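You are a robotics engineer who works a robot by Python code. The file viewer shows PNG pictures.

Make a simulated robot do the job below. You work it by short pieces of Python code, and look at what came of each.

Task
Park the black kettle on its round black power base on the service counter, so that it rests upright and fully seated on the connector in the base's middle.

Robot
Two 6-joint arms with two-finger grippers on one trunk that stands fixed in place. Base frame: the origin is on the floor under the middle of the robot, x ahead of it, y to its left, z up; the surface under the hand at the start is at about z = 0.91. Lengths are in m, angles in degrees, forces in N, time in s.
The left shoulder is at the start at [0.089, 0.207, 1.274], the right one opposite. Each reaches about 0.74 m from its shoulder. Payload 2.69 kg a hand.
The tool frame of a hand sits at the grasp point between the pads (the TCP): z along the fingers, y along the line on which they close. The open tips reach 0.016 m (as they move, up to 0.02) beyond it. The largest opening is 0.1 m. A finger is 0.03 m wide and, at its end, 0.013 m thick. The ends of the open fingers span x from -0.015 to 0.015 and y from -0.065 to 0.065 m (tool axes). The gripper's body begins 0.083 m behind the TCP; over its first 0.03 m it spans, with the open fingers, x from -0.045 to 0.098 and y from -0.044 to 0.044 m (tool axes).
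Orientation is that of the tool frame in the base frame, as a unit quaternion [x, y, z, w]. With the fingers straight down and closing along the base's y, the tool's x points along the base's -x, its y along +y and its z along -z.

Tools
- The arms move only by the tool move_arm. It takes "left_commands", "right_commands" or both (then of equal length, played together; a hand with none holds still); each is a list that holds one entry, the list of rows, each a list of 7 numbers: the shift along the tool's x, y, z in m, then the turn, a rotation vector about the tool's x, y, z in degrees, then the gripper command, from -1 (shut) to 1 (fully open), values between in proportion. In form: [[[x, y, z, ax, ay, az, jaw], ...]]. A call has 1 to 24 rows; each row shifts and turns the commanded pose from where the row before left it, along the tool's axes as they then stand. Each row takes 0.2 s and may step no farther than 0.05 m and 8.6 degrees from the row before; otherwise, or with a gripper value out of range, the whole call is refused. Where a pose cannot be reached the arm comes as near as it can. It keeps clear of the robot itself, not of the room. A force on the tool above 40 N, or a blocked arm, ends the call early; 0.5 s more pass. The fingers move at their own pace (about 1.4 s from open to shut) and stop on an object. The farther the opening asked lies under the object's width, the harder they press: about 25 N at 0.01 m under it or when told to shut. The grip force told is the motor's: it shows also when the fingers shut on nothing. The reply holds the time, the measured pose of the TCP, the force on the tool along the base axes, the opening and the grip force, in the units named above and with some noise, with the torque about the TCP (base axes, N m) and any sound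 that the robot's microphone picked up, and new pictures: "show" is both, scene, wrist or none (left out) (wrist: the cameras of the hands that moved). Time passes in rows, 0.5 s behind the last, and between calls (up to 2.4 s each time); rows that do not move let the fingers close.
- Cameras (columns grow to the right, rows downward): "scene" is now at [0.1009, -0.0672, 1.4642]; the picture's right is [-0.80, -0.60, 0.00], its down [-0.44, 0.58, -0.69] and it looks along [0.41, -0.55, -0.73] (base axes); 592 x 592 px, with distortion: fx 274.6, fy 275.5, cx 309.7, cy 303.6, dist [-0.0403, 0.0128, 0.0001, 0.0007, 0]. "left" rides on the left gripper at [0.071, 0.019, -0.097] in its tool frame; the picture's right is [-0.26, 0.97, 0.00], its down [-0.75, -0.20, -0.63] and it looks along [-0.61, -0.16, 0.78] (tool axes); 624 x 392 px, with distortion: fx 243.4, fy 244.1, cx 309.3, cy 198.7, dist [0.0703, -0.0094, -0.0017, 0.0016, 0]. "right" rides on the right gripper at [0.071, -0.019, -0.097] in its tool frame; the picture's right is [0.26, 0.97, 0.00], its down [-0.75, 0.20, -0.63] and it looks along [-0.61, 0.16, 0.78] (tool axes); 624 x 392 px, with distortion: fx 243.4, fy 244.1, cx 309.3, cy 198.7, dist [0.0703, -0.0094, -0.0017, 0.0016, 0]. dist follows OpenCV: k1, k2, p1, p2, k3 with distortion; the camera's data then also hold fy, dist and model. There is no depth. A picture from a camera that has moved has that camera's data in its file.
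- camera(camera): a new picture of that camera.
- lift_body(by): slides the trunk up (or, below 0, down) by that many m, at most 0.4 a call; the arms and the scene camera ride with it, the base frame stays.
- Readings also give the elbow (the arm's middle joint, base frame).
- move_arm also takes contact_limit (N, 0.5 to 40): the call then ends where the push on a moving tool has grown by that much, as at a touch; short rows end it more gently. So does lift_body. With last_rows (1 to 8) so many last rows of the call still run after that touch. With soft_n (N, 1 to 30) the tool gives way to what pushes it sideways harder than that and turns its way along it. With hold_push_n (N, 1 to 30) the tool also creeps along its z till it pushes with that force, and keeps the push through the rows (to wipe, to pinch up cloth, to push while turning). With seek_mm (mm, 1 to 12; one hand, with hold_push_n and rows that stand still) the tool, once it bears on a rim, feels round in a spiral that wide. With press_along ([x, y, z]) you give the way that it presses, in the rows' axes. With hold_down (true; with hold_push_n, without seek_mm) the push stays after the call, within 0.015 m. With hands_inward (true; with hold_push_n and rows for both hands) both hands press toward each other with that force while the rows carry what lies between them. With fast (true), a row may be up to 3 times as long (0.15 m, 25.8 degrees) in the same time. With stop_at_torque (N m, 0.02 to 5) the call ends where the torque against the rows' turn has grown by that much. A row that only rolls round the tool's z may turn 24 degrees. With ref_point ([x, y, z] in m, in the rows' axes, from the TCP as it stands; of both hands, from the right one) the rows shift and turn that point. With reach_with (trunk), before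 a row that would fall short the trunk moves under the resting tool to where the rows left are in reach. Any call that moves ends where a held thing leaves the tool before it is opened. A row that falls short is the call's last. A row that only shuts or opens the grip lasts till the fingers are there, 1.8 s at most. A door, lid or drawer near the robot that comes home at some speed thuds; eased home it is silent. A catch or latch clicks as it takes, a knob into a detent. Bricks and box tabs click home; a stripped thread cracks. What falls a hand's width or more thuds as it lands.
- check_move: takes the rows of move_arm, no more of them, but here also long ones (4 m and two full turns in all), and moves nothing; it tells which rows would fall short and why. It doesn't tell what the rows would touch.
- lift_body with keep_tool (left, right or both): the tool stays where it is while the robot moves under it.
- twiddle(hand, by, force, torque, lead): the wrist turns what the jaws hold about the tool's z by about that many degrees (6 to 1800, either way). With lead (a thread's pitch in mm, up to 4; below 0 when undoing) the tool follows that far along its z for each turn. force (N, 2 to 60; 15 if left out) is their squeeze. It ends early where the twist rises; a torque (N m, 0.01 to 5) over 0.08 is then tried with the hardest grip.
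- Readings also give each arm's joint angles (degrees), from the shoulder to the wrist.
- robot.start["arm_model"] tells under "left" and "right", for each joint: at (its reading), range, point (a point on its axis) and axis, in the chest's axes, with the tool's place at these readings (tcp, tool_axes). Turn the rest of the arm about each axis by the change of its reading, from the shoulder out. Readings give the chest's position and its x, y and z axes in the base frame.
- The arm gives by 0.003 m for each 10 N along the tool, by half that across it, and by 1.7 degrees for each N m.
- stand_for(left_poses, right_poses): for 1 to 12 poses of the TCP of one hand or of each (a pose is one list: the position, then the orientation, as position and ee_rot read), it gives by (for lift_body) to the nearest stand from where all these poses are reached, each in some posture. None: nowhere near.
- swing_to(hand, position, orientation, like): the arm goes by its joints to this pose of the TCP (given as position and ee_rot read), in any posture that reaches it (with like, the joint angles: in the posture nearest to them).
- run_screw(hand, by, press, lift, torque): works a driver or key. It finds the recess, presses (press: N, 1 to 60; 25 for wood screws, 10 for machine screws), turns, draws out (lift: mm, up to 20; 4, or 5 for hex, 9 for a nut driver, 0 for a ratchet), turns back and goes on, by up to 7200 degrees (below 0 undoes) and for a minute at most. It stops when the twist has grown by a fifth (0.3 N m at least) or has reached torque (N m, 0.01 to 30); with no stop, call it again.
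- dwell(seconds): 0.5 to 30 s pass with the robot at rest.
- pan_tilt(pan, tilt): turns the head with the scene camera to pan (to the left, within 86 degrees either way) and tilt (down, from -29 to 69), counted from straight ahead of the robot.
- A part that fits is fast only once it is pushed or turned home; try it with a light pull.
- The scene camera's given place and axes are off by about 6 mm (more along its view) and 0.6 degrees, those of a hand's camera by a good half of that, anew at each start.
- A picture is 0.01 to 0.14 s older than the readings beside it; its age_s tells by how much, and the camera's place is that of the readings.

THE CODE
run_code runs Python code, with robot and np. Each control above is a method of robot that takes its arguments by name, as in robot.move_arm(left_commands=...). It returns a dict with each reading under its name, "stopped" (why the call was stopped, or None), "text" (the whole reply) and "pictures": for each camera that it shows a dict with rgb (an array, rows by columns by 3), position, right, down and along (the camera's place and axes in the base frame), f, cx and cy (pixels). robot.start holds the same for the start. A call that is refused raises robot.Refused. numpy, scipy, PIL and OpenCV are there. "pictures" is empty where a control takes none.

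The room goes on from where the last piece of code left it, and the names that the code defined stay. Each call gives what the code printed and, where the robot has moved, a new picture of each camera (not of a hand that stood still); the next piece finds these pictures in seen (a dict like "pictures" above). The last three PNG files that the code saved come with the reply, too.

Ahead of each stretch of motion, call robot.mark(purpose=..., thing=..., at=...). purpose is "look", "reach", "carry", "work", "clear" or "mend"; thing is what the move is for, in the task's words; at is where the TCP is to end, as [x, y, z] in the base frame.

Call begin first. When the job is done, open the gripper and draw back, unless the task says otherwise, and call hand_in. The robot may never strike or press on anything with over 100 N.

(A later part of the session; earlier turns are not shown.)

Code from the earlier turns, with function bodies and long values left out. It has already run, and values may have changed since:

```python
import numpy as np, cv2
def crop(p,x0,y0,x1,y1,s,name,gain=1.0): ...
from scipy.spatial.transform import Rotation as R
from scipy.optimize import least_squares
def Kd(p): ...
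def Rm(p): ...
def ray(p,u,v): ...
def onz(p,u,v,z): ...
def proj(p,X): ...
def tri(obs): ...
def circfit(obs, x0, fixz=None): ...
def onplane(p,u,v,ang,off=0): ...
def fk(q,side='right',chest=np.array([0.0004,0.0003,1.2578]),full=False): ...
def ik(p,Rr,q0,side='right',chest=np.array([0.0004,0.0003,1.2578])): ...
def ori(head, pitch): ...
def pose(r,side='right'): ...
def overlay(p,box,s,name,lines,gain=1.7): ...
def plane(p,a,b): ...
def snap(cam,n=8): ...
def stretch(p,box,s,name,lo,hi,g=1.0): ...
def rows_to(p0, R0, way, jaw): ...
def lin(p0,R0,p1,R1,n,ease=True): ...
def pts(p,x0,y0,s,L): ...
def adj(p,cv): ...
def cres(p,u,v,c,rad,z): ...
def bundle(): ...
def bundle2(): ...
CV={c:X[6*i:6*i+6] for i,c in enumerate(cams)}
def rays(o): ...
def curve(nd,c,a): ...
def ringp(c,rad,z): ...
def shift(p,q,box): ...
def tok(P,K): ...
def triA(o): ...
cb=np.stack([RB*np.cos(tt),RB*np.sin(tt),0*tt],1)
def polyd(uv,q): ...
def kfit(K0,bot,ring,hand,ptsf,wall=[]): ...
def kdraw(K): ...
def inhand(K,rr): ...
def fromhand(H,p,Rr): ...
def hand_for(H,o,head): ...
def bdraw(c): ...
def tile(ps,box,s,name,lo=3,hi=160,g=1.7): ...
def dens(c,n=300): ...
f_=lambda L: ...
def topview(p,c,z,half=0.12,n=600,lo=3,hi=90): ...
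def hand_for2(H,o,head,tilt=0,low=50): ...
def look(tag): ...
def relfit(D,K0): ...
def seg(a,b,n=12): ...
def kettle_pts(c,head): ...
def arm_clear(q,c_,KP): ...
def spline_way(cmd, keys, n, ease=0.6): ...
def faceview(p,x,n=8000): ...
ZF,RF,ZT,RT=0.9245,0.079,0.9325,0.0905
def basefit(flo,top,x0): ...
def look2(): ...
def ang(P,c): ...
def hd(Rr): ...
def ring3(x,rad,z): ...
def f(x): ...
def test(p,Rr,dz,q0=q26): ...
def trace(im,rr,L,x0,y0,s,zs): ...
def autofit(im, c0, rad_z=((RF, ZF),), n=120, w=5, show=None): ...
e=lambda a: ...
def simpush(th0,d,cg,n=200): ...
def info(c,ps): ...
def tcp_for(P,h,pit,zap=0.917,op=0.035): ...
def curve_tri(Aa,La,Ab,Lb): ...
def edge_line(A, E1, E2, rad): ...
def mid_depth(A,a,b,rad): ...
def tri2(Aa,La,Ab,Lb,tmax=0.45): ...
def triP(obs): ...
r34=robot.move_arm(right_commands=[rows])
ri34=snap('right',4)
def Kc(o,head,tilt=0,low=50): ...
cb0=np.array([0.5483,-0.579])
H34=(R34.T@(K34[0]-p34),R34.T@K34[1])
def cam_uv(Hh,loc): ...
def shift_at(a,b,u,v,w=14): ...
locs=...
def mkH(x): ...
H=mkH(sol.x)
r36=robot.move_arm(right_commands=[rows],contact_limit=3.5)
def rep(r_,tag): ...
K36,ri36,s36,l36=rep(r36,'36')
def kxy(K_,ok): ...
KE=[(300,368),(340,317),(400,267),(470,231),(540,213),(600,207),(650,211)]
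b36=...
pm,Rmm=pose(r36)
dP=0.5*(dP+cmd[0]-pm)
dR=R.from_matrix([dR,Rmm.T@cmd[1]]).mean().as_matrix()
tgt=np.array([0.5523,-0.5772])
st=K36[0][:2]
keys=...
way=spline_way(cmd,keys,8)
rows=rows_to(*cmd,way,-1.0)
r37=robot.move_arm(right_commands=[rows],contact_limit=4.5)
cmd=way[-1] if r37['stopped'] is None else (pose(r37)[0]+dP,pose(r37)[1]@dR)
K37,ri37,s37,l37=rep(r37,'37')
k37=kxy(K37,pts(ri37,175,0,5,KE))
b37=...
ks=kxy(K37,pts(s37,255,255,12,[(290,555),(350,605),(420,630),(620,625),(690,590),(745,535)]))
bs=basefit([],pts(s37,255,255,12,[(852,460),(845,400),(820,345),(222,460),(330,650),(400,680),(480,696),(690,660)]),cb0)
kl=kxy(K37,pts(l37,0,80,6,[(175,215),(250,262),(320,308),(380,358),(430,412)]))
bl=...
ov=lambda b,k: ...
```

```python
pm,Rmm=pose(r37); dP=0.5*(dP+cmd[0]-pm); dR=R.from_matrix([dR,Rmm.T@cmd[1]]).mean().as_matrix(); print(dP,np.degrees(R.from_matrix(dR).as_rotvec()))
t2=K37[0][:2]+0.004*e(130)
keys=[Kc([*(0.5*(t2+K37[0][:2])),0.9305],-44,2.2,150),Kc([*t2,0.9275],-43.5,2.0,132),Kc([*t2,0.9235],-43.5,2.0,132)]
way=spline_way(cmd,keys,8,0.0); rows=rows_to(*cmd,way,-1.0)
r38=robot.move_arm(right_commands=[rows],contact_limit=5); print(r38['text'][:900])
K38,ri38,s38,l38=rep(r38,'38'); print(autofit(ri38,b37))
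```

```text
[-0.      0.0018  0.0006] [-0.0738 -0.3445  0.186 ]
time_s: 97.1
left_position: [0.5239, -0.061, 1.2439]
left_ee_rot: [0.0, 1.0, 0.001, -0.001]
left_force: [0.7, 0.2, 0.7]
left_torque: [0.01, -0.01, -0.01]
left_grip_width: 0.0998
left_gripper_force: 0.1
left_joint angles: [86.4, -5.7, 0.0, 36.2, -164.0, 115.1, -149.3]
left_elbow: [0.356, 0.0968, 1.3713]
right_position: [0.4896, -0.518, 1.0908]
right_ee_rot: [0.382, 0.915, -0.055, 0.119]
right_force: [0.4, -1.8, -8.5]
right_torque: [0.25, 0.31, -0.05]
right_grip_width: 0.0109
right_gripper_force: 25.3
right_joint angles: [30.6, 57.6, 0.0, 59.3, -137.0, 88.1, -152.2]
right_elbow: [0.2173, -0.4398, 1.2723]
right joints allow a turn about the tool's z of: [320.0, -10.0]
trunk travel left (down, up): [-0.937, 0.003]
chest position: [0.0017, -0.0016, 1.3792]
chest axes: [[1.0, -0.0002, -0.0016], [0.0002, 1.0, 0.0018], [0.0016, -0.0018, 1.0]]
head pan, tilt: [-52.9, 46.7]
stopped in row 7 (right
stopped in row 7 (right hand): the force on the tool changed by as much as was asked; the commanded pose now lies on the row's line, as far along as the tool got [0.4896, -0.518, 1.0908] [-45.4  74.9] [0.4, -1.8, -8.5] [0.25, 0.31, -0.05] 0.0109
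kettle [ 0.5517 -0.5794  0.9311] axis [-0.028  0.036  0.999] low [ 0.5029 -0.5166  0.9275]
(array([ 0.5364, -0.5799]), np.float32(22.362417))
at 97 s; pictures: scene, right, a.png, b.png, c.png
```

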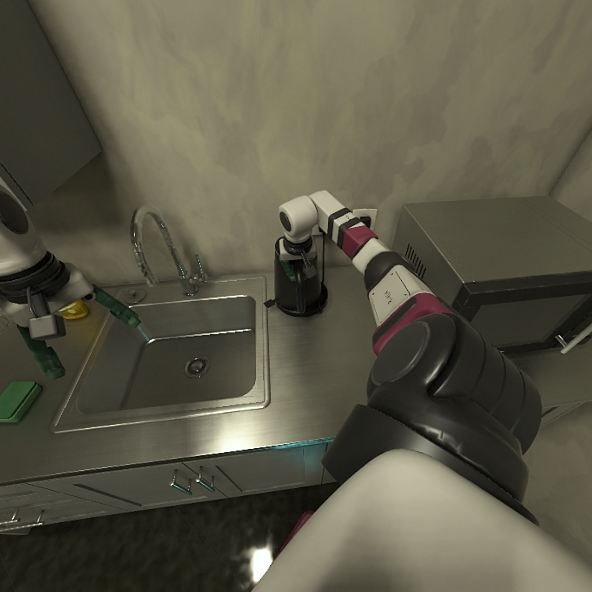

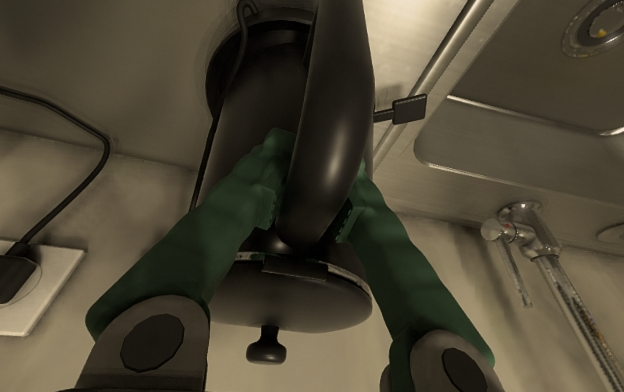

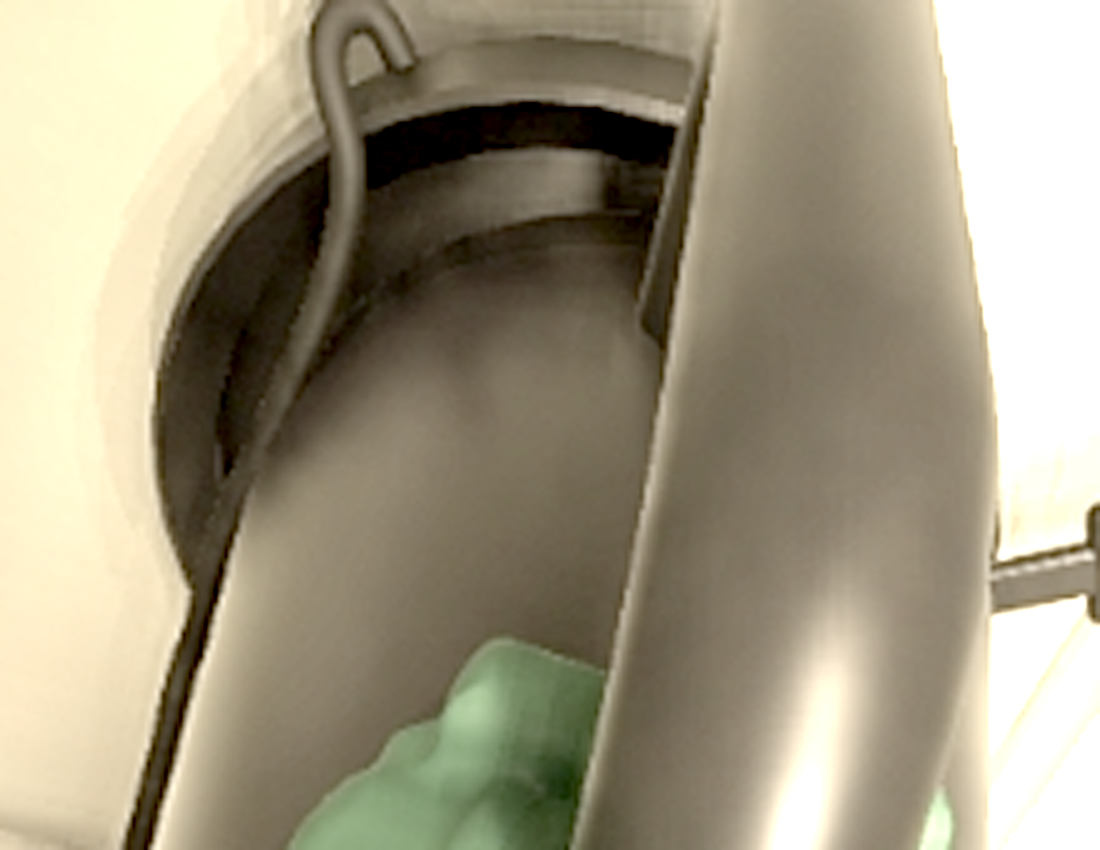

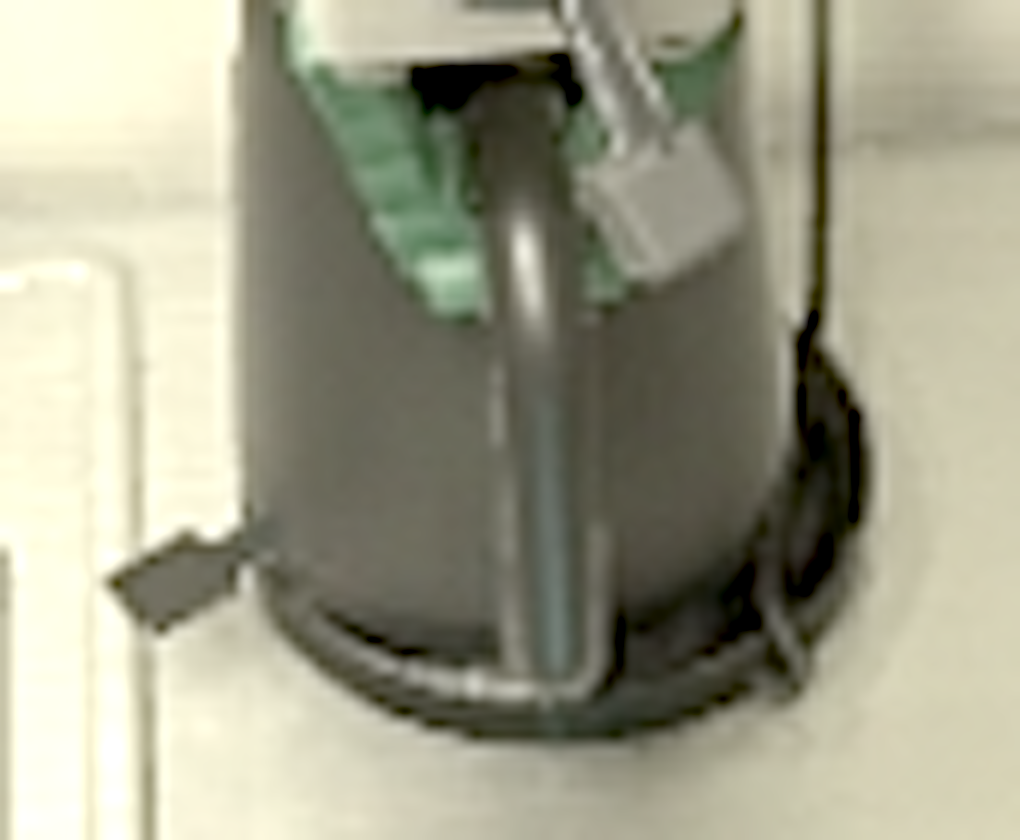

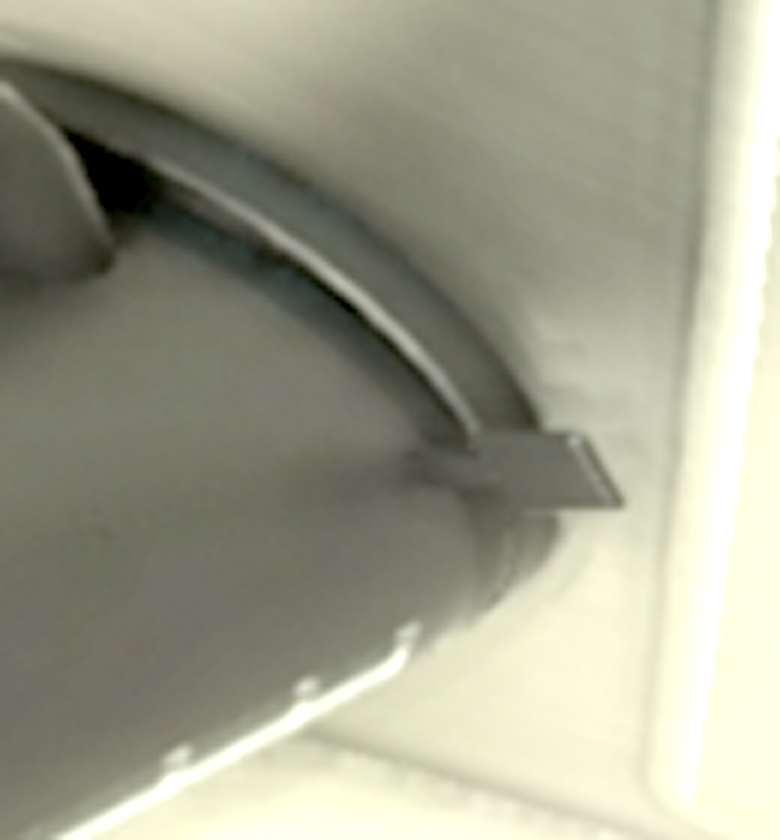

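```python
d0=robot.dwell(seconds=1.0); print(d0['right_position'],d0['right_force'],d0['right_torque'])
pm,Rmm=pose(d0); dn=Rmm.T@np.array([0,0,-0.001])
rows=[[*map(float,dn),0,0,0,-1.0]]*3+[[0,0,0,0,0,0,-1.0]]*5
r39=robot.move_arm(right_commands=[rows]); 
K39,ri39,s39,l39=rep(r39,'39'); print(autofit(ri39,[0.537,-0.58]))
print([l for l in r39['text'].split('\n') if 'mean' in l])
C=np.array(r39['right_force'])-d0['right_force']; Tc=np.array(r39['right_torque'])-d0['right_torque']; z=-0.163
P=pose(r39)[0][:2]+[(z*C[0]-Tc[1])/C[2],(Tc[0]+z*C[1])/C[2]]; w=P-K39[0][:2]; print(C,Tc,P,w,np.linalg.norm(w),np.degrees(np.arctan2(w[1],w[0])))
```

```text
[0.4885, -0.5185, 1.0916] [0.2, -0.7, -7.7] [0.24, 0.21, -0.09]
None [0.4882, -0.5167, 1.0915] [-45.3  74.7] [-1.5, -2.3, -2.9] [0.1, 0.09, -0.12] 0.0109
kettle [ 0.551  -0.5783  0.9322] axis [-0.032  0.038  0.999] low [ 0.4997 -0.5174  0.9282]
(array([ 0.5365, -0.5805]), np.float32(20.69326))
['left_mean force: [-0.02, -0.23, 0.18]', 'right_mean force: [-0.96, -1.48, -3.09]']
[-1.7 -1.6  4.8] [-0.14 -0.12 -0.03] [ 0.5709 -0.4915] [0.02   0.0867] 0.08899738131052236 77.0383288888766
at 100 s; pictures: scene, a.png, b.png, c.png
```

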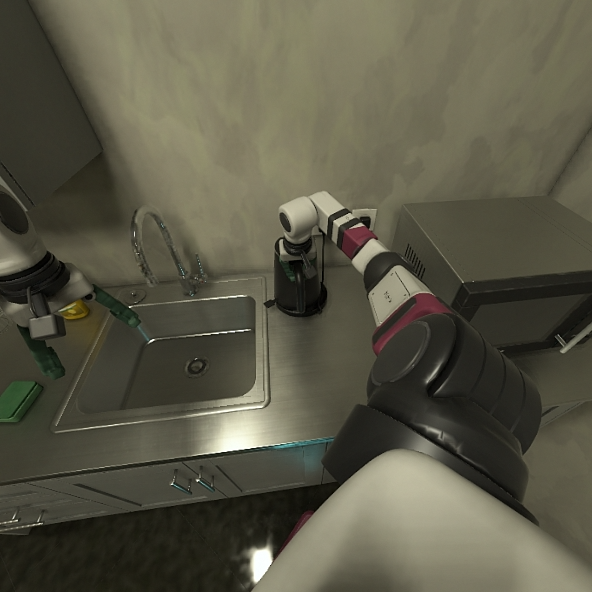

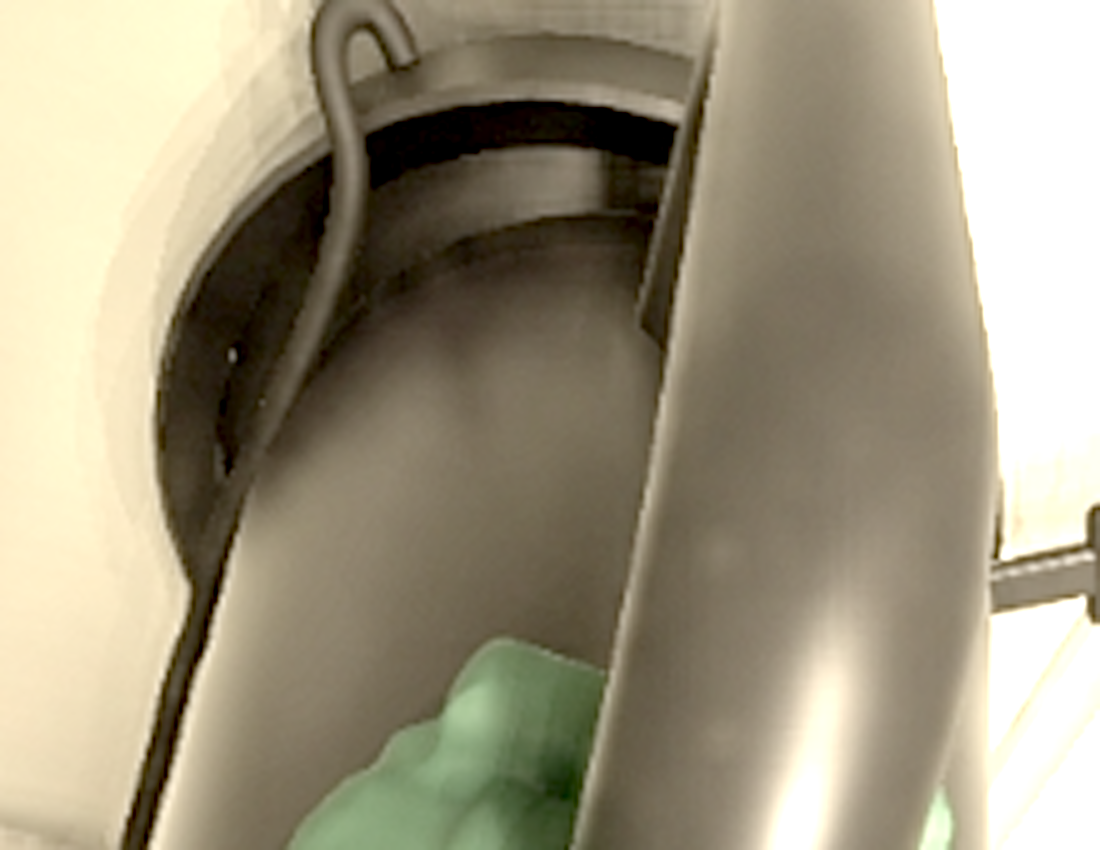

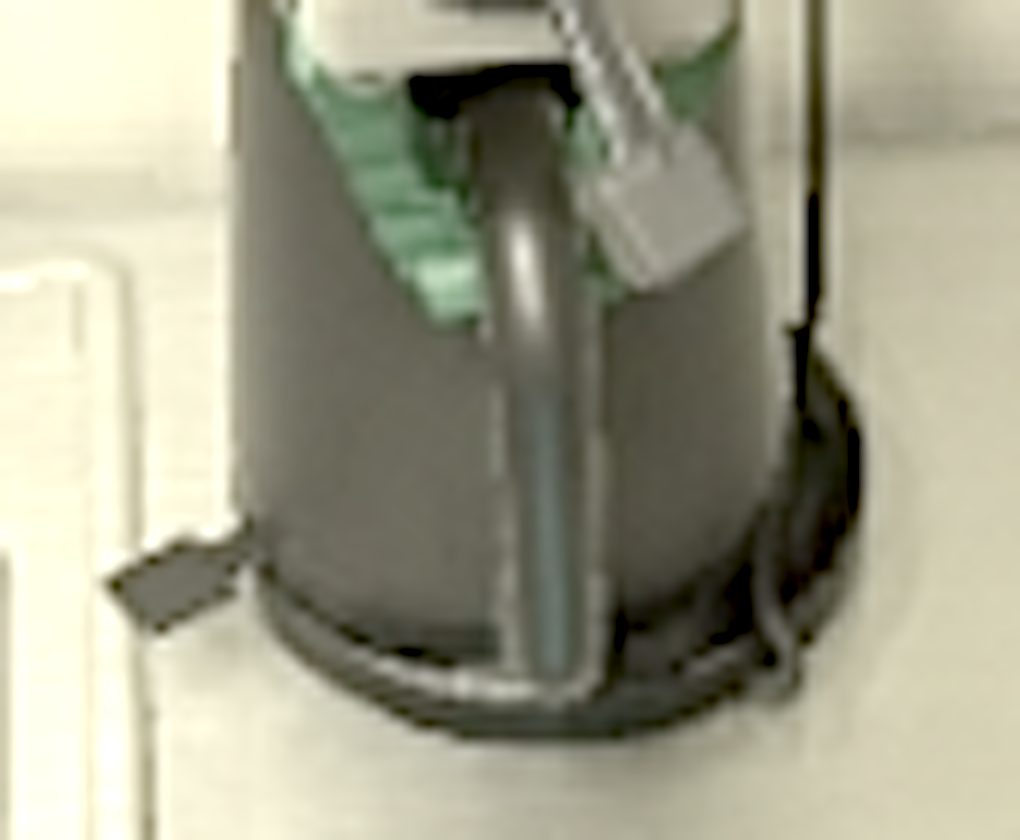

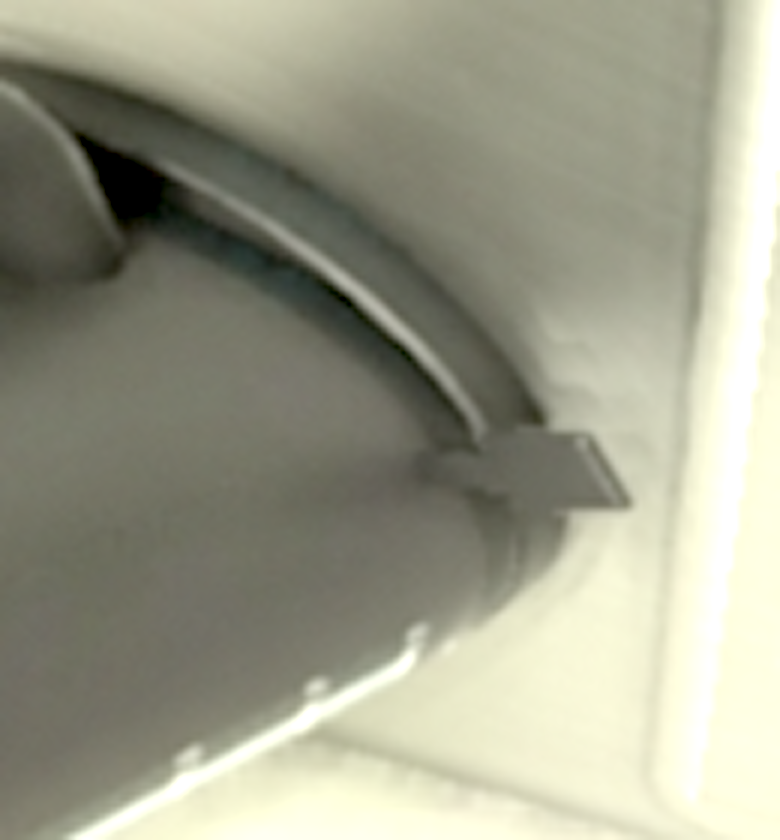

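```python
print([l for l in d0['text'].split('\n') if 'mean' in l])
pm,Rmm=pose(r39); Pv=np.r_[np.array([0.5495,-0.5785])+0.08*e(70),0.931]
def pivot(p,Rr,Pv,deg,dz,n):
    out=[]
    for s_ in np.arange(1,n+1)/n:
        s_=0.5*s_+0.5*(3*s_**2-2*s_**3); Rz=R.from_euler('z',deg*s_,degrees=True).as_matrix()
        out.append((Pv+Rz@(p-Pv)+[0,0,dz*s_],Rz@Rr))
    return out
way=pivot(pm,Rmm,Pv,-9.5,-0.001,7); rows=rows_to(pm,Rmm,way,-1.0)+[[0,0,0,0,0,0,-1.0]]*3
print(fromhand(H,*way[-1])[0],way[-1][0]); c=robot.check_move(right_commands=[rows]); print(c['text'])
robot.mark(purpose='carry',thing='black kettle',at=[float(v) for v in way[-1][0]+[-0.002,-0.006,-0.005]])
r40=robot.move_arm(right_commands=[rows]); print([l for l in r40['text'].split('\n') if 'right_mean' in l or 'sound' in l or 'heard' in l])
K40,ri40,s40,l40=rep(r40,'40'); b40=autofit(ri40,[0.537,-0.58]); print(b40)
```

```text
['left_mean force: [0.13, 0.09, 0.07]', 'right_mean force: [-0.02, -0.88, -7.21]']
[ 0.539  -0.573   0.9312] [ 0.4872 -0.5019  1.0905]
every row is in reach
['right_mean force: [1.64, -2.14, -3.17]']
None [0.4887, -0.5012, 1.089] [-54.3  74.5] [1.7, -3.1, -3.7] [-0.02, -0.01, 0.2] 0.0109
kettle [ 0.5414 -0.5723  0.93  ] axis [-0.028  0.045  0.999] low [ 0.4995 -0.5047  0.9258]
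(array([ 0.5355, -0.58  ]), np.float32(15.521842))
at 102 s; pictures: scene, right, a.png, b.png, c.png
```

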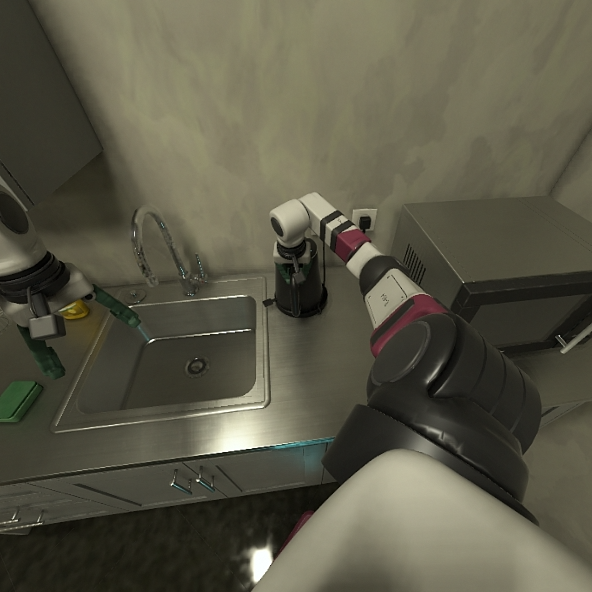

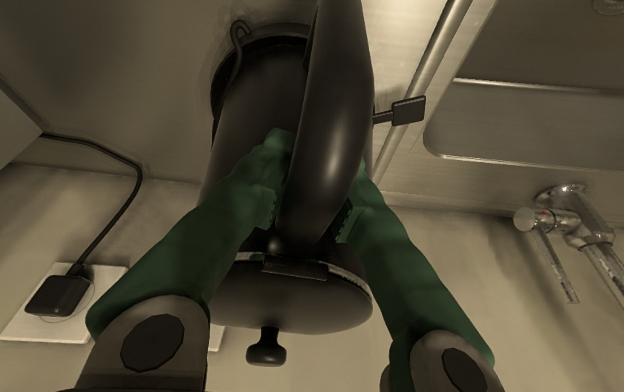

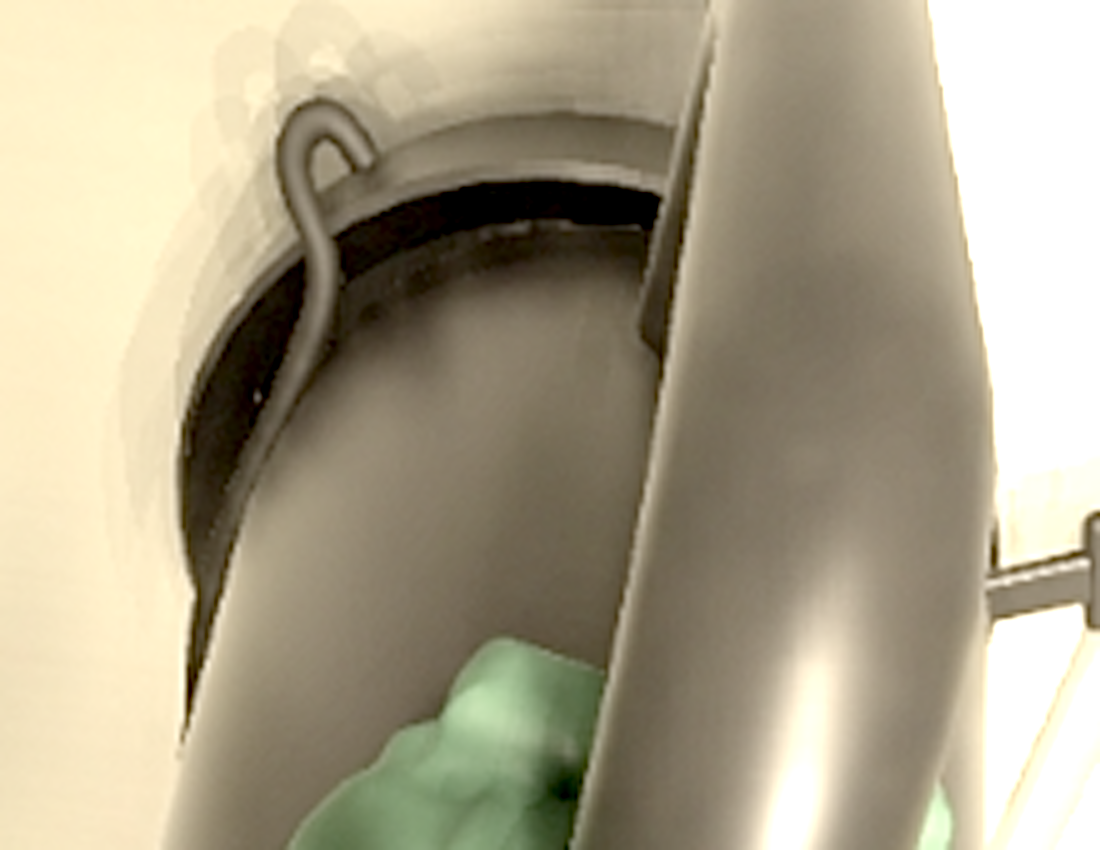

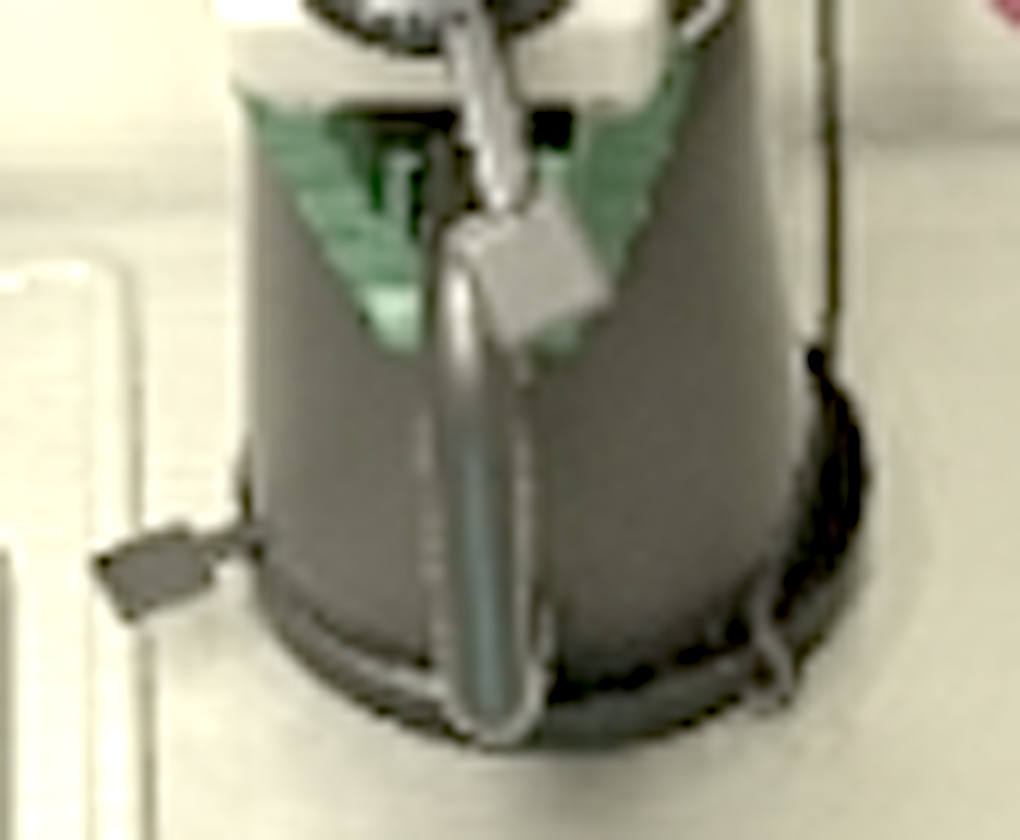

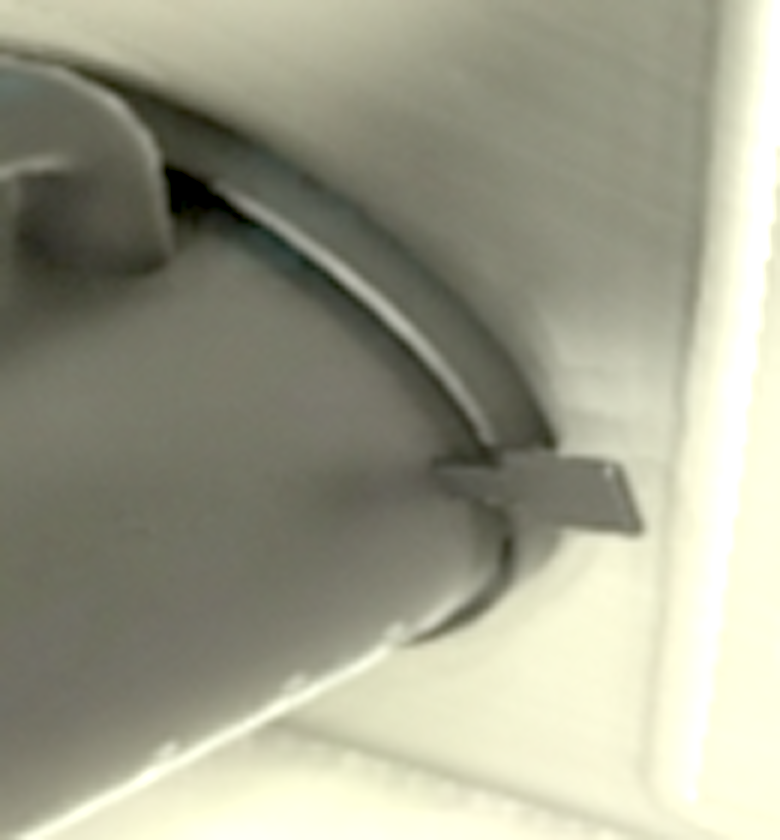

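```python
def trackH(im):
    obs={k:shift_at(ri34,im,*uv,w=(20 if k in('sw','knob') else 9)) for k,(l,uv) in locs.items()}
    sol=least_squares(lambda x:np.r_[np.concatenate([cam_uv(mkH(x),l)-cam_uv(H34,l)-obs[k][0] for k,(l,uv) in locs.items()]),x[3:]/0.002,x[:3]/0.03],np.zeros(6),x_scale=[.01]*3+[.001]*3)
    print({k:(v[0].tolist(),round(float(v[1]),2)) for k,v in obs.items()},np.degrees(sol.x[:3]).round(2),sol.x[3:].round(4)); return mkH(sol.x)
H40=trackH(ri40); K40=fromhand(H40,*pose(r40)); low=cb@K40[1].T+K40[0]; print(K40[0],K40[1][:,2],low[low[:,2].argmin()])
b40r=basefit([],pts(ri40,175,0,5,[(178,470),(183,540),(195,585),(185,410),(215,345),(265,283),(380,195),(450,172),(540,163),(640,171)]),b40[0])
k40=kxy(K40,pts(ri40,175,0,5,[(390,287),(430,260),(490,235),(560,226),(630,230)])); print(k40,'need',b40r-k40[0])
ov=lambda b,k:[(cb@K40[1].T+np.r_[k,K40[0][2]],(255,255,0)),(ringp(b,RT,ZT),(0,255,0)),(ringp(b,RF,ZF),(255,0,255))]
overlay(adj(ri40,CV),(195,10,395,150),5.5,'t1.png',ov(b40r,k40[0]),gain=2.6)
stretch(ri40,(205,25,320,125),9,'t2.png',3,50,1.5)
stretch(s40,(265,270,335,325),14,'t3.png',5,70,1.3)
```

```text
{'sw': ([0.25, -0.25], 0.88), 'knob': ([-0.25, 0.0], 0.99), 'hA': ([0.0, 0.0], 0.8), 'hB': ([-0.75, 0.0], 0.69)} [-0.08  0.06 -0.07] [-0.0001 -0.0001  0.    ]
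[ 0.5422 -0.5739  0.9311] [-0.0341  0.0546  0.9979] [ 0.5    -0.5065  0.9259]
[ 0.5364 -0.5797] [ 0.012  -0.0006] 0.012 [-0.3  0.1  0.5 -0.8  0.   1.  -0.2 -0.3  0.2  0.1]
(array([ 0.5394, -0.5767]), array([ 0.6, -0.2, -0.7, -0.1,  0.5])) need [-0.0031 -0.003 ]
at 102 s; pictures: t1.png, t2.png, t3.png
```

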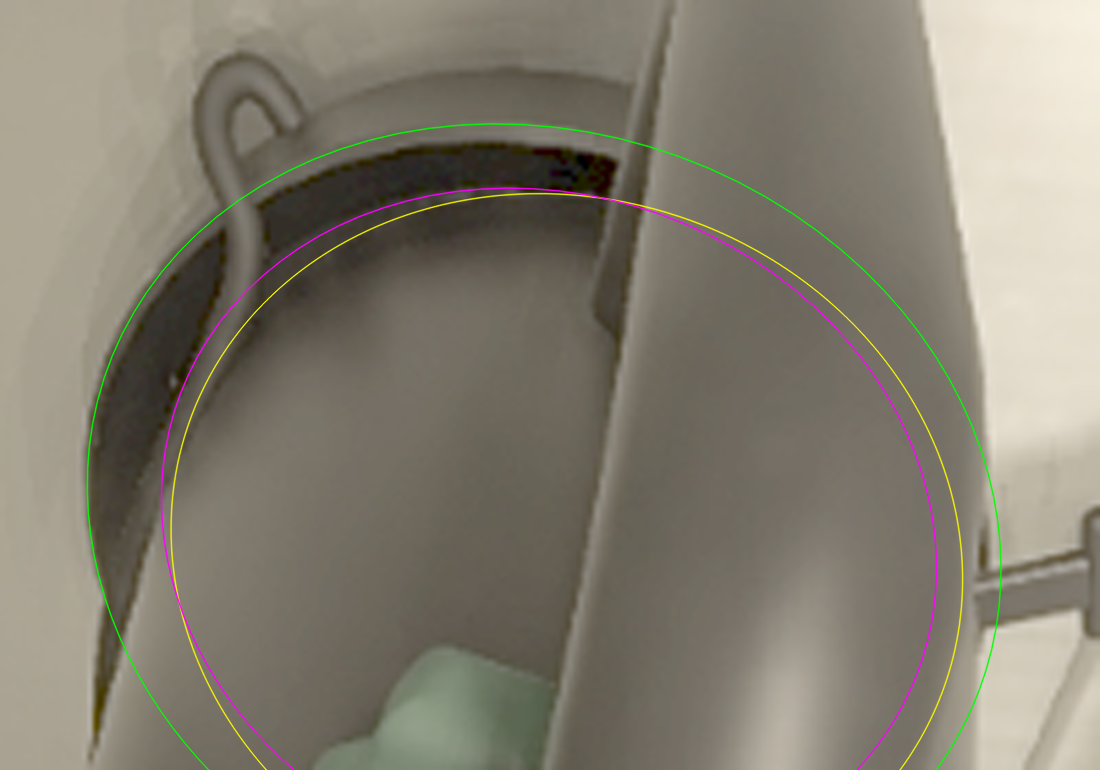

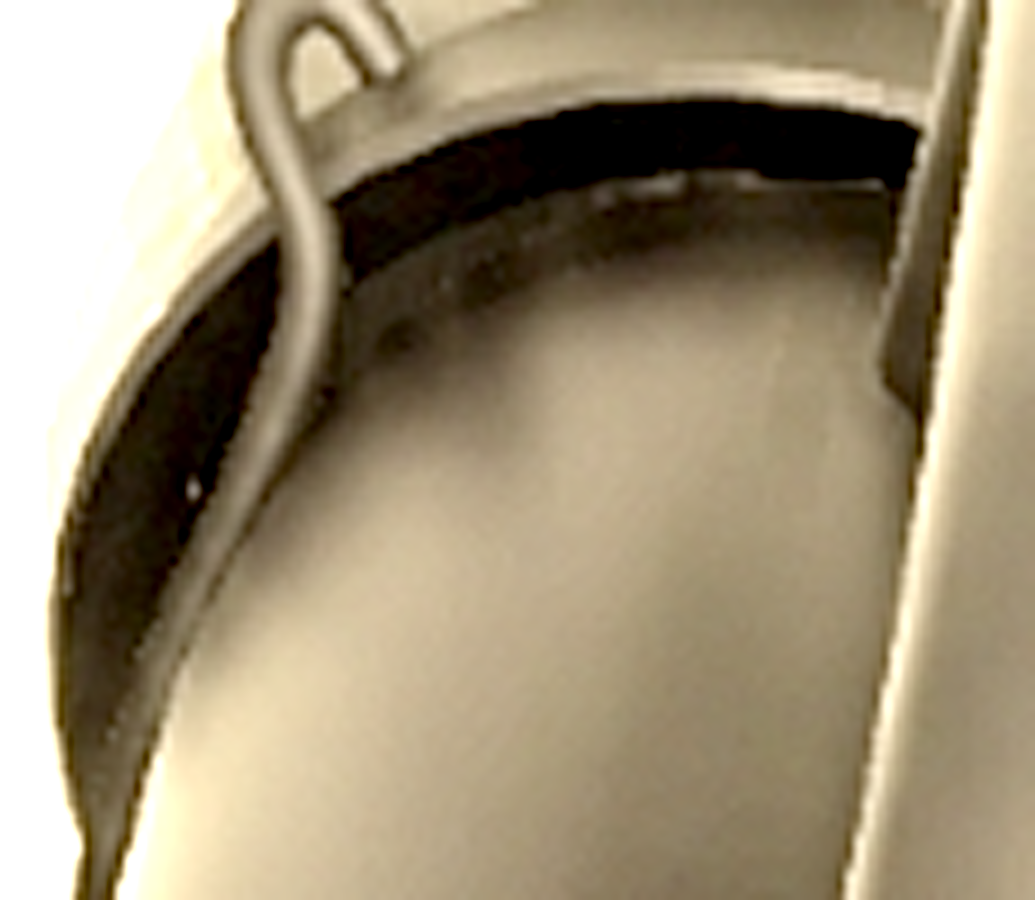

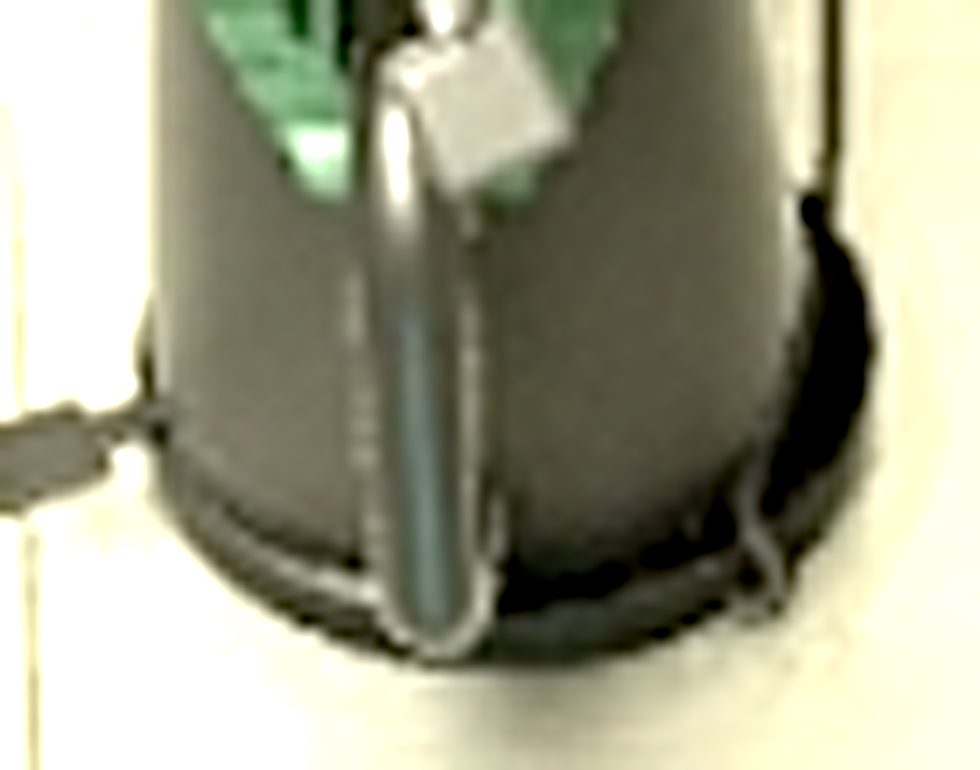

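```python
pm,Rmm=pose(r40); H=H40; P2=np.array([0.500,-0.5065,0.926]); ax=K40[1][:,2]
rv=np.cross(ax,[0,0,1.]); rv=rv/np.linalg.norm(rv)*np.arccos(ax[2])
way=[]; n=8
for s_ in np.arange(1,n+1)/n:
    sy=min(1,s_/0.6); sy=3*sy**2-2*sy**3; sl=0.5*s_+0.5*(3*s_**2-2*s_**3)
    M=R.from_euler('z',-3.0*sy,degrees=True).as_matrix()@R.from_rotvec(rv*sl).as_matrix()
    way.append((P2+M@(pm-P2)+np.r_[0.001*sl*e(300),-0.003*sl],M@Rmm))
Kf=fromhand(H,*way[-1]); print(Kf[0],Kf[1][:,2],way[-1][0],hd(way[-1][1]))
rows=rows_to(pm,Rmm,way,-1.0)+[[0,0,0,0,0,0,-1.0]]*3; c=robot.check_move(right_commands=[rows]); print(c['text'])
robot.mark(purpose='carry',thing='black kettle',at=[float(v) for v in way[-1][0]])
r41=robot.move_arm(right_commands=[rows]); print([l for l in r41['text'].split('\n') if 'right_mean' in l or 'sound' in l or 'heard' in l])
K41,ri41,s41,l41=rep(r41,'41'); H41=trackH(ri41); K41=fromhand(H41,*pose(r41)); print(K41[0],K41[1][:,2]); print(autofit(ri41,[0.536,-0.58]))
```

```text
[ 0.5392 -0.577   0.9229] [-0.  0.  1.] [ 0.4946 -0.5107  1.0863] (np.float64(-57.30812062037559), np.float64(78.20854822393976))
every row is in reach
['right_mean force: [1.76, -1.09, 2.58]']
None [0.4942, -0.511, 1.0902] [-57.3  78. ] [2.1, -1.6, 2.4] [0.06, -0.01, 0.21] 0.0104
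kettle [ 0.5393 -0.5776  0.9271] axis [-0.003  0.002  1.   ] low [ 0.471  -0.5367  0.9268]
{'sw': ([0.25, -0.25], 0.87), 'knob': ([0.75, 0.75], 0.99), 'hA': ([0.0, 0.25], 0.72), 'hB': ([-0.75, -0.25], 0.65)} [-0.17 -0.2  -0.55] [-0.0002 -0.0003  0.0001]
[ 0.5402 -0.5781  0.9274] [-0.0053  0.0059  1.    ]
(array([ 0.5395, -0.585 ]), np.float32(10.917833))
at 104 s; pictures: scene, right, a.png, b.png, c.png
```

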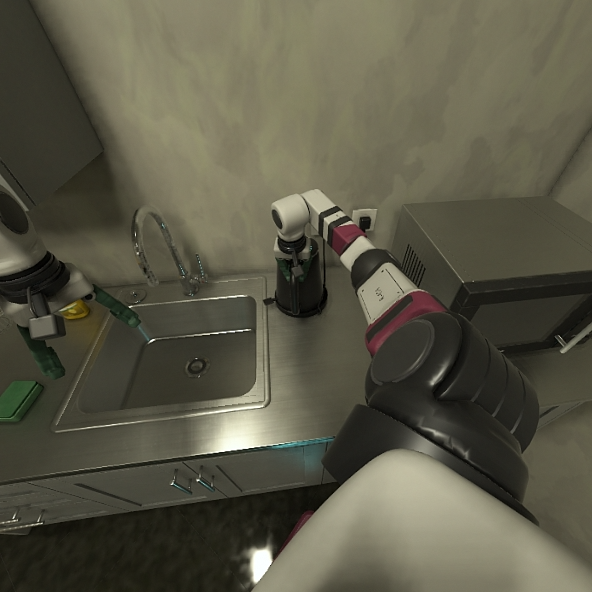

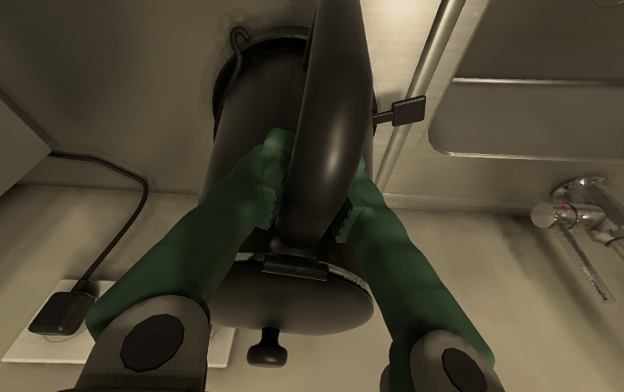

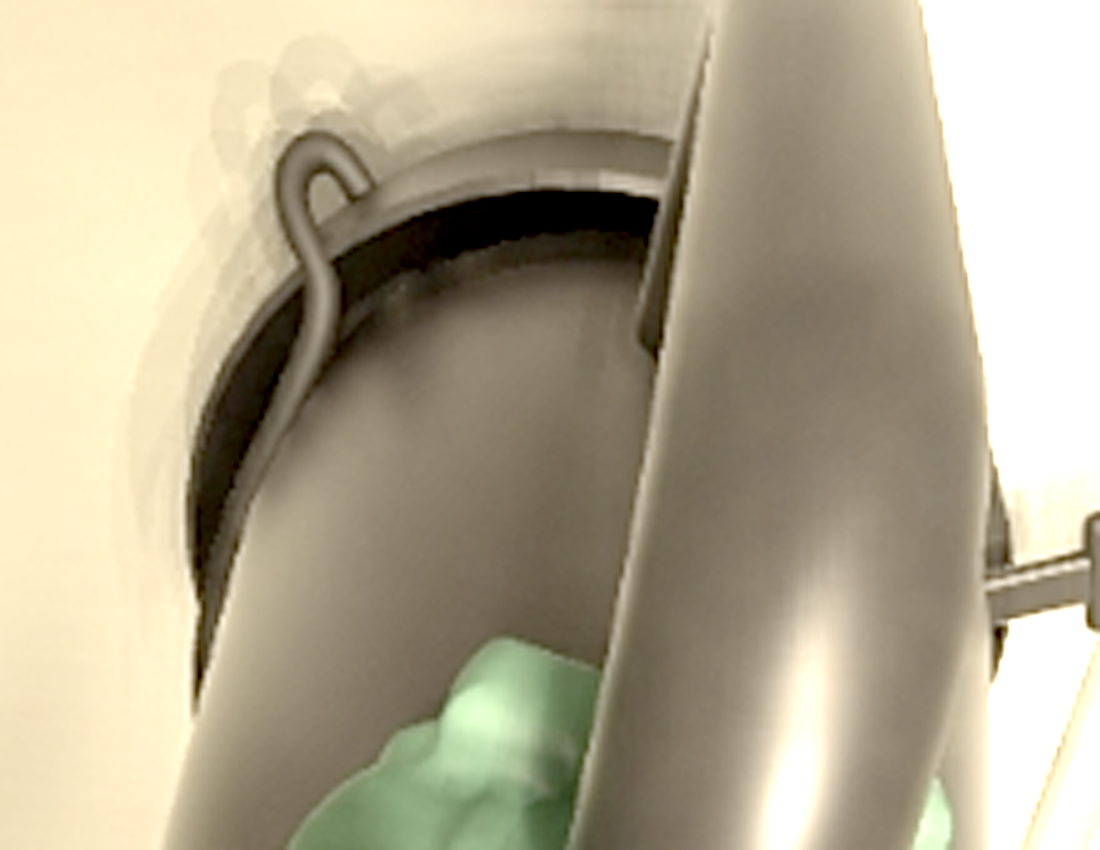

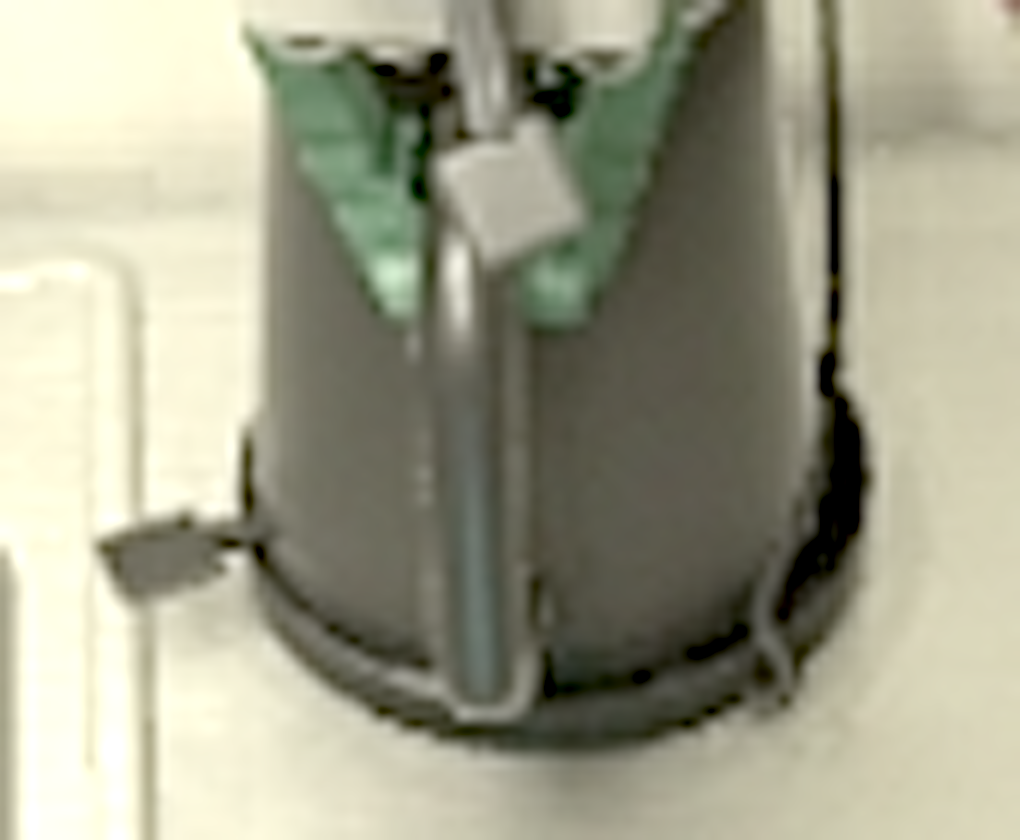

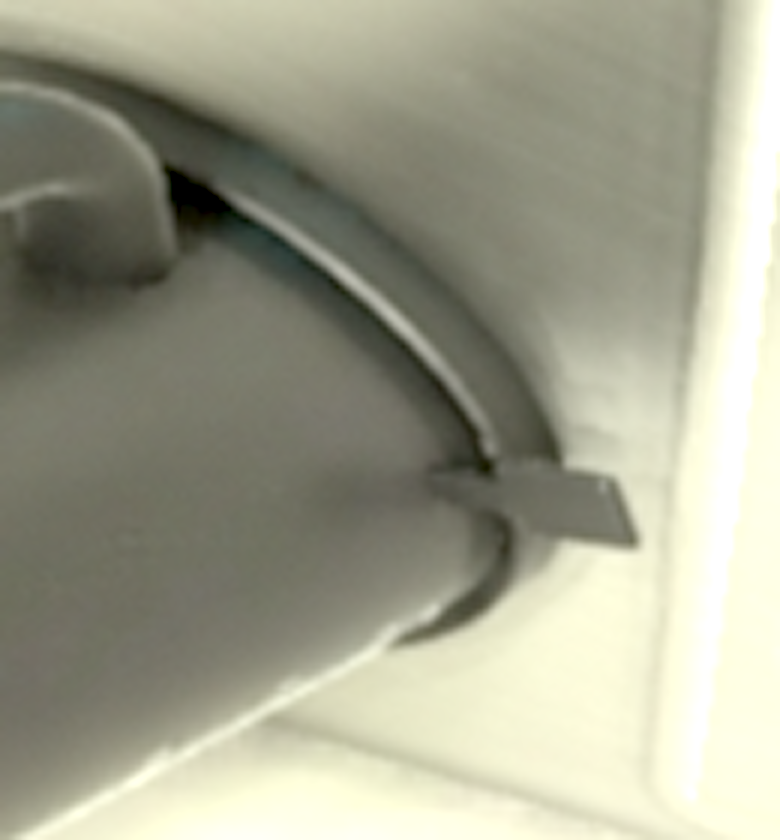

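```python
b41=basefit([],pts(ri41,175,0,5,[(188,500),(191,560),(198,600),(196,440),(220,370),(265,305),(380,212),(450,184),(540,171),(640,173)]),b40r)
KE41=pts(ri41,175,0,5,[(380,305),(410,280),(450,258),(500,240),(560,231),(630,231)])
k41=kxy(K41,KE41); print(k41,'need',b41-k41[0])
ov=lambda b,k:[(cb@K41[1].T+np.r_[k,K41[0][2]],(255,255,0)),(ringp(b,RT,ZT),(0,255,0)),(ringp(b,RF,ZF),(255,0,255)),(ringp(b,0.092,0.912),(0,160,255))]
overlay(adj(ri41,CV),(195,15,395,155),5.5,'t1.png',ov(b41,k41[0]),gain=2.6)
stretch(ri41,(205,25,320,125),9,'t2.png',3,50,1.5)
stretch(l41,(10,90,115,200),9,'t3.png',5,60,1.3)
print('model minus counter grip',pose(r41)[0][2]-pose(r34)[0][2], 'chest',r41['chest position'],r34['chest position'])
```

```text
[ 0.5367 -0.5818] [ 0.0124 -0.0027] 0.0126 [ 0.   0.1 -0.  -0.  -0.2  0.3 -0.1 -0.2  0.3 -0.1]
(array([ 0.5389, -0.5788]), array([ 0.5, -0.1, -0.3, -0.4,  0.1,  0.3])) need [-0.0022 -0.003 ]
model minus counter grip 0.014800000000000146 chest [0.0003, 0.0002, 1.3783] [-0.001, -0.0009, 1.3794]
at 104 s; pictures: t1.png, t2.png, t3.png
```

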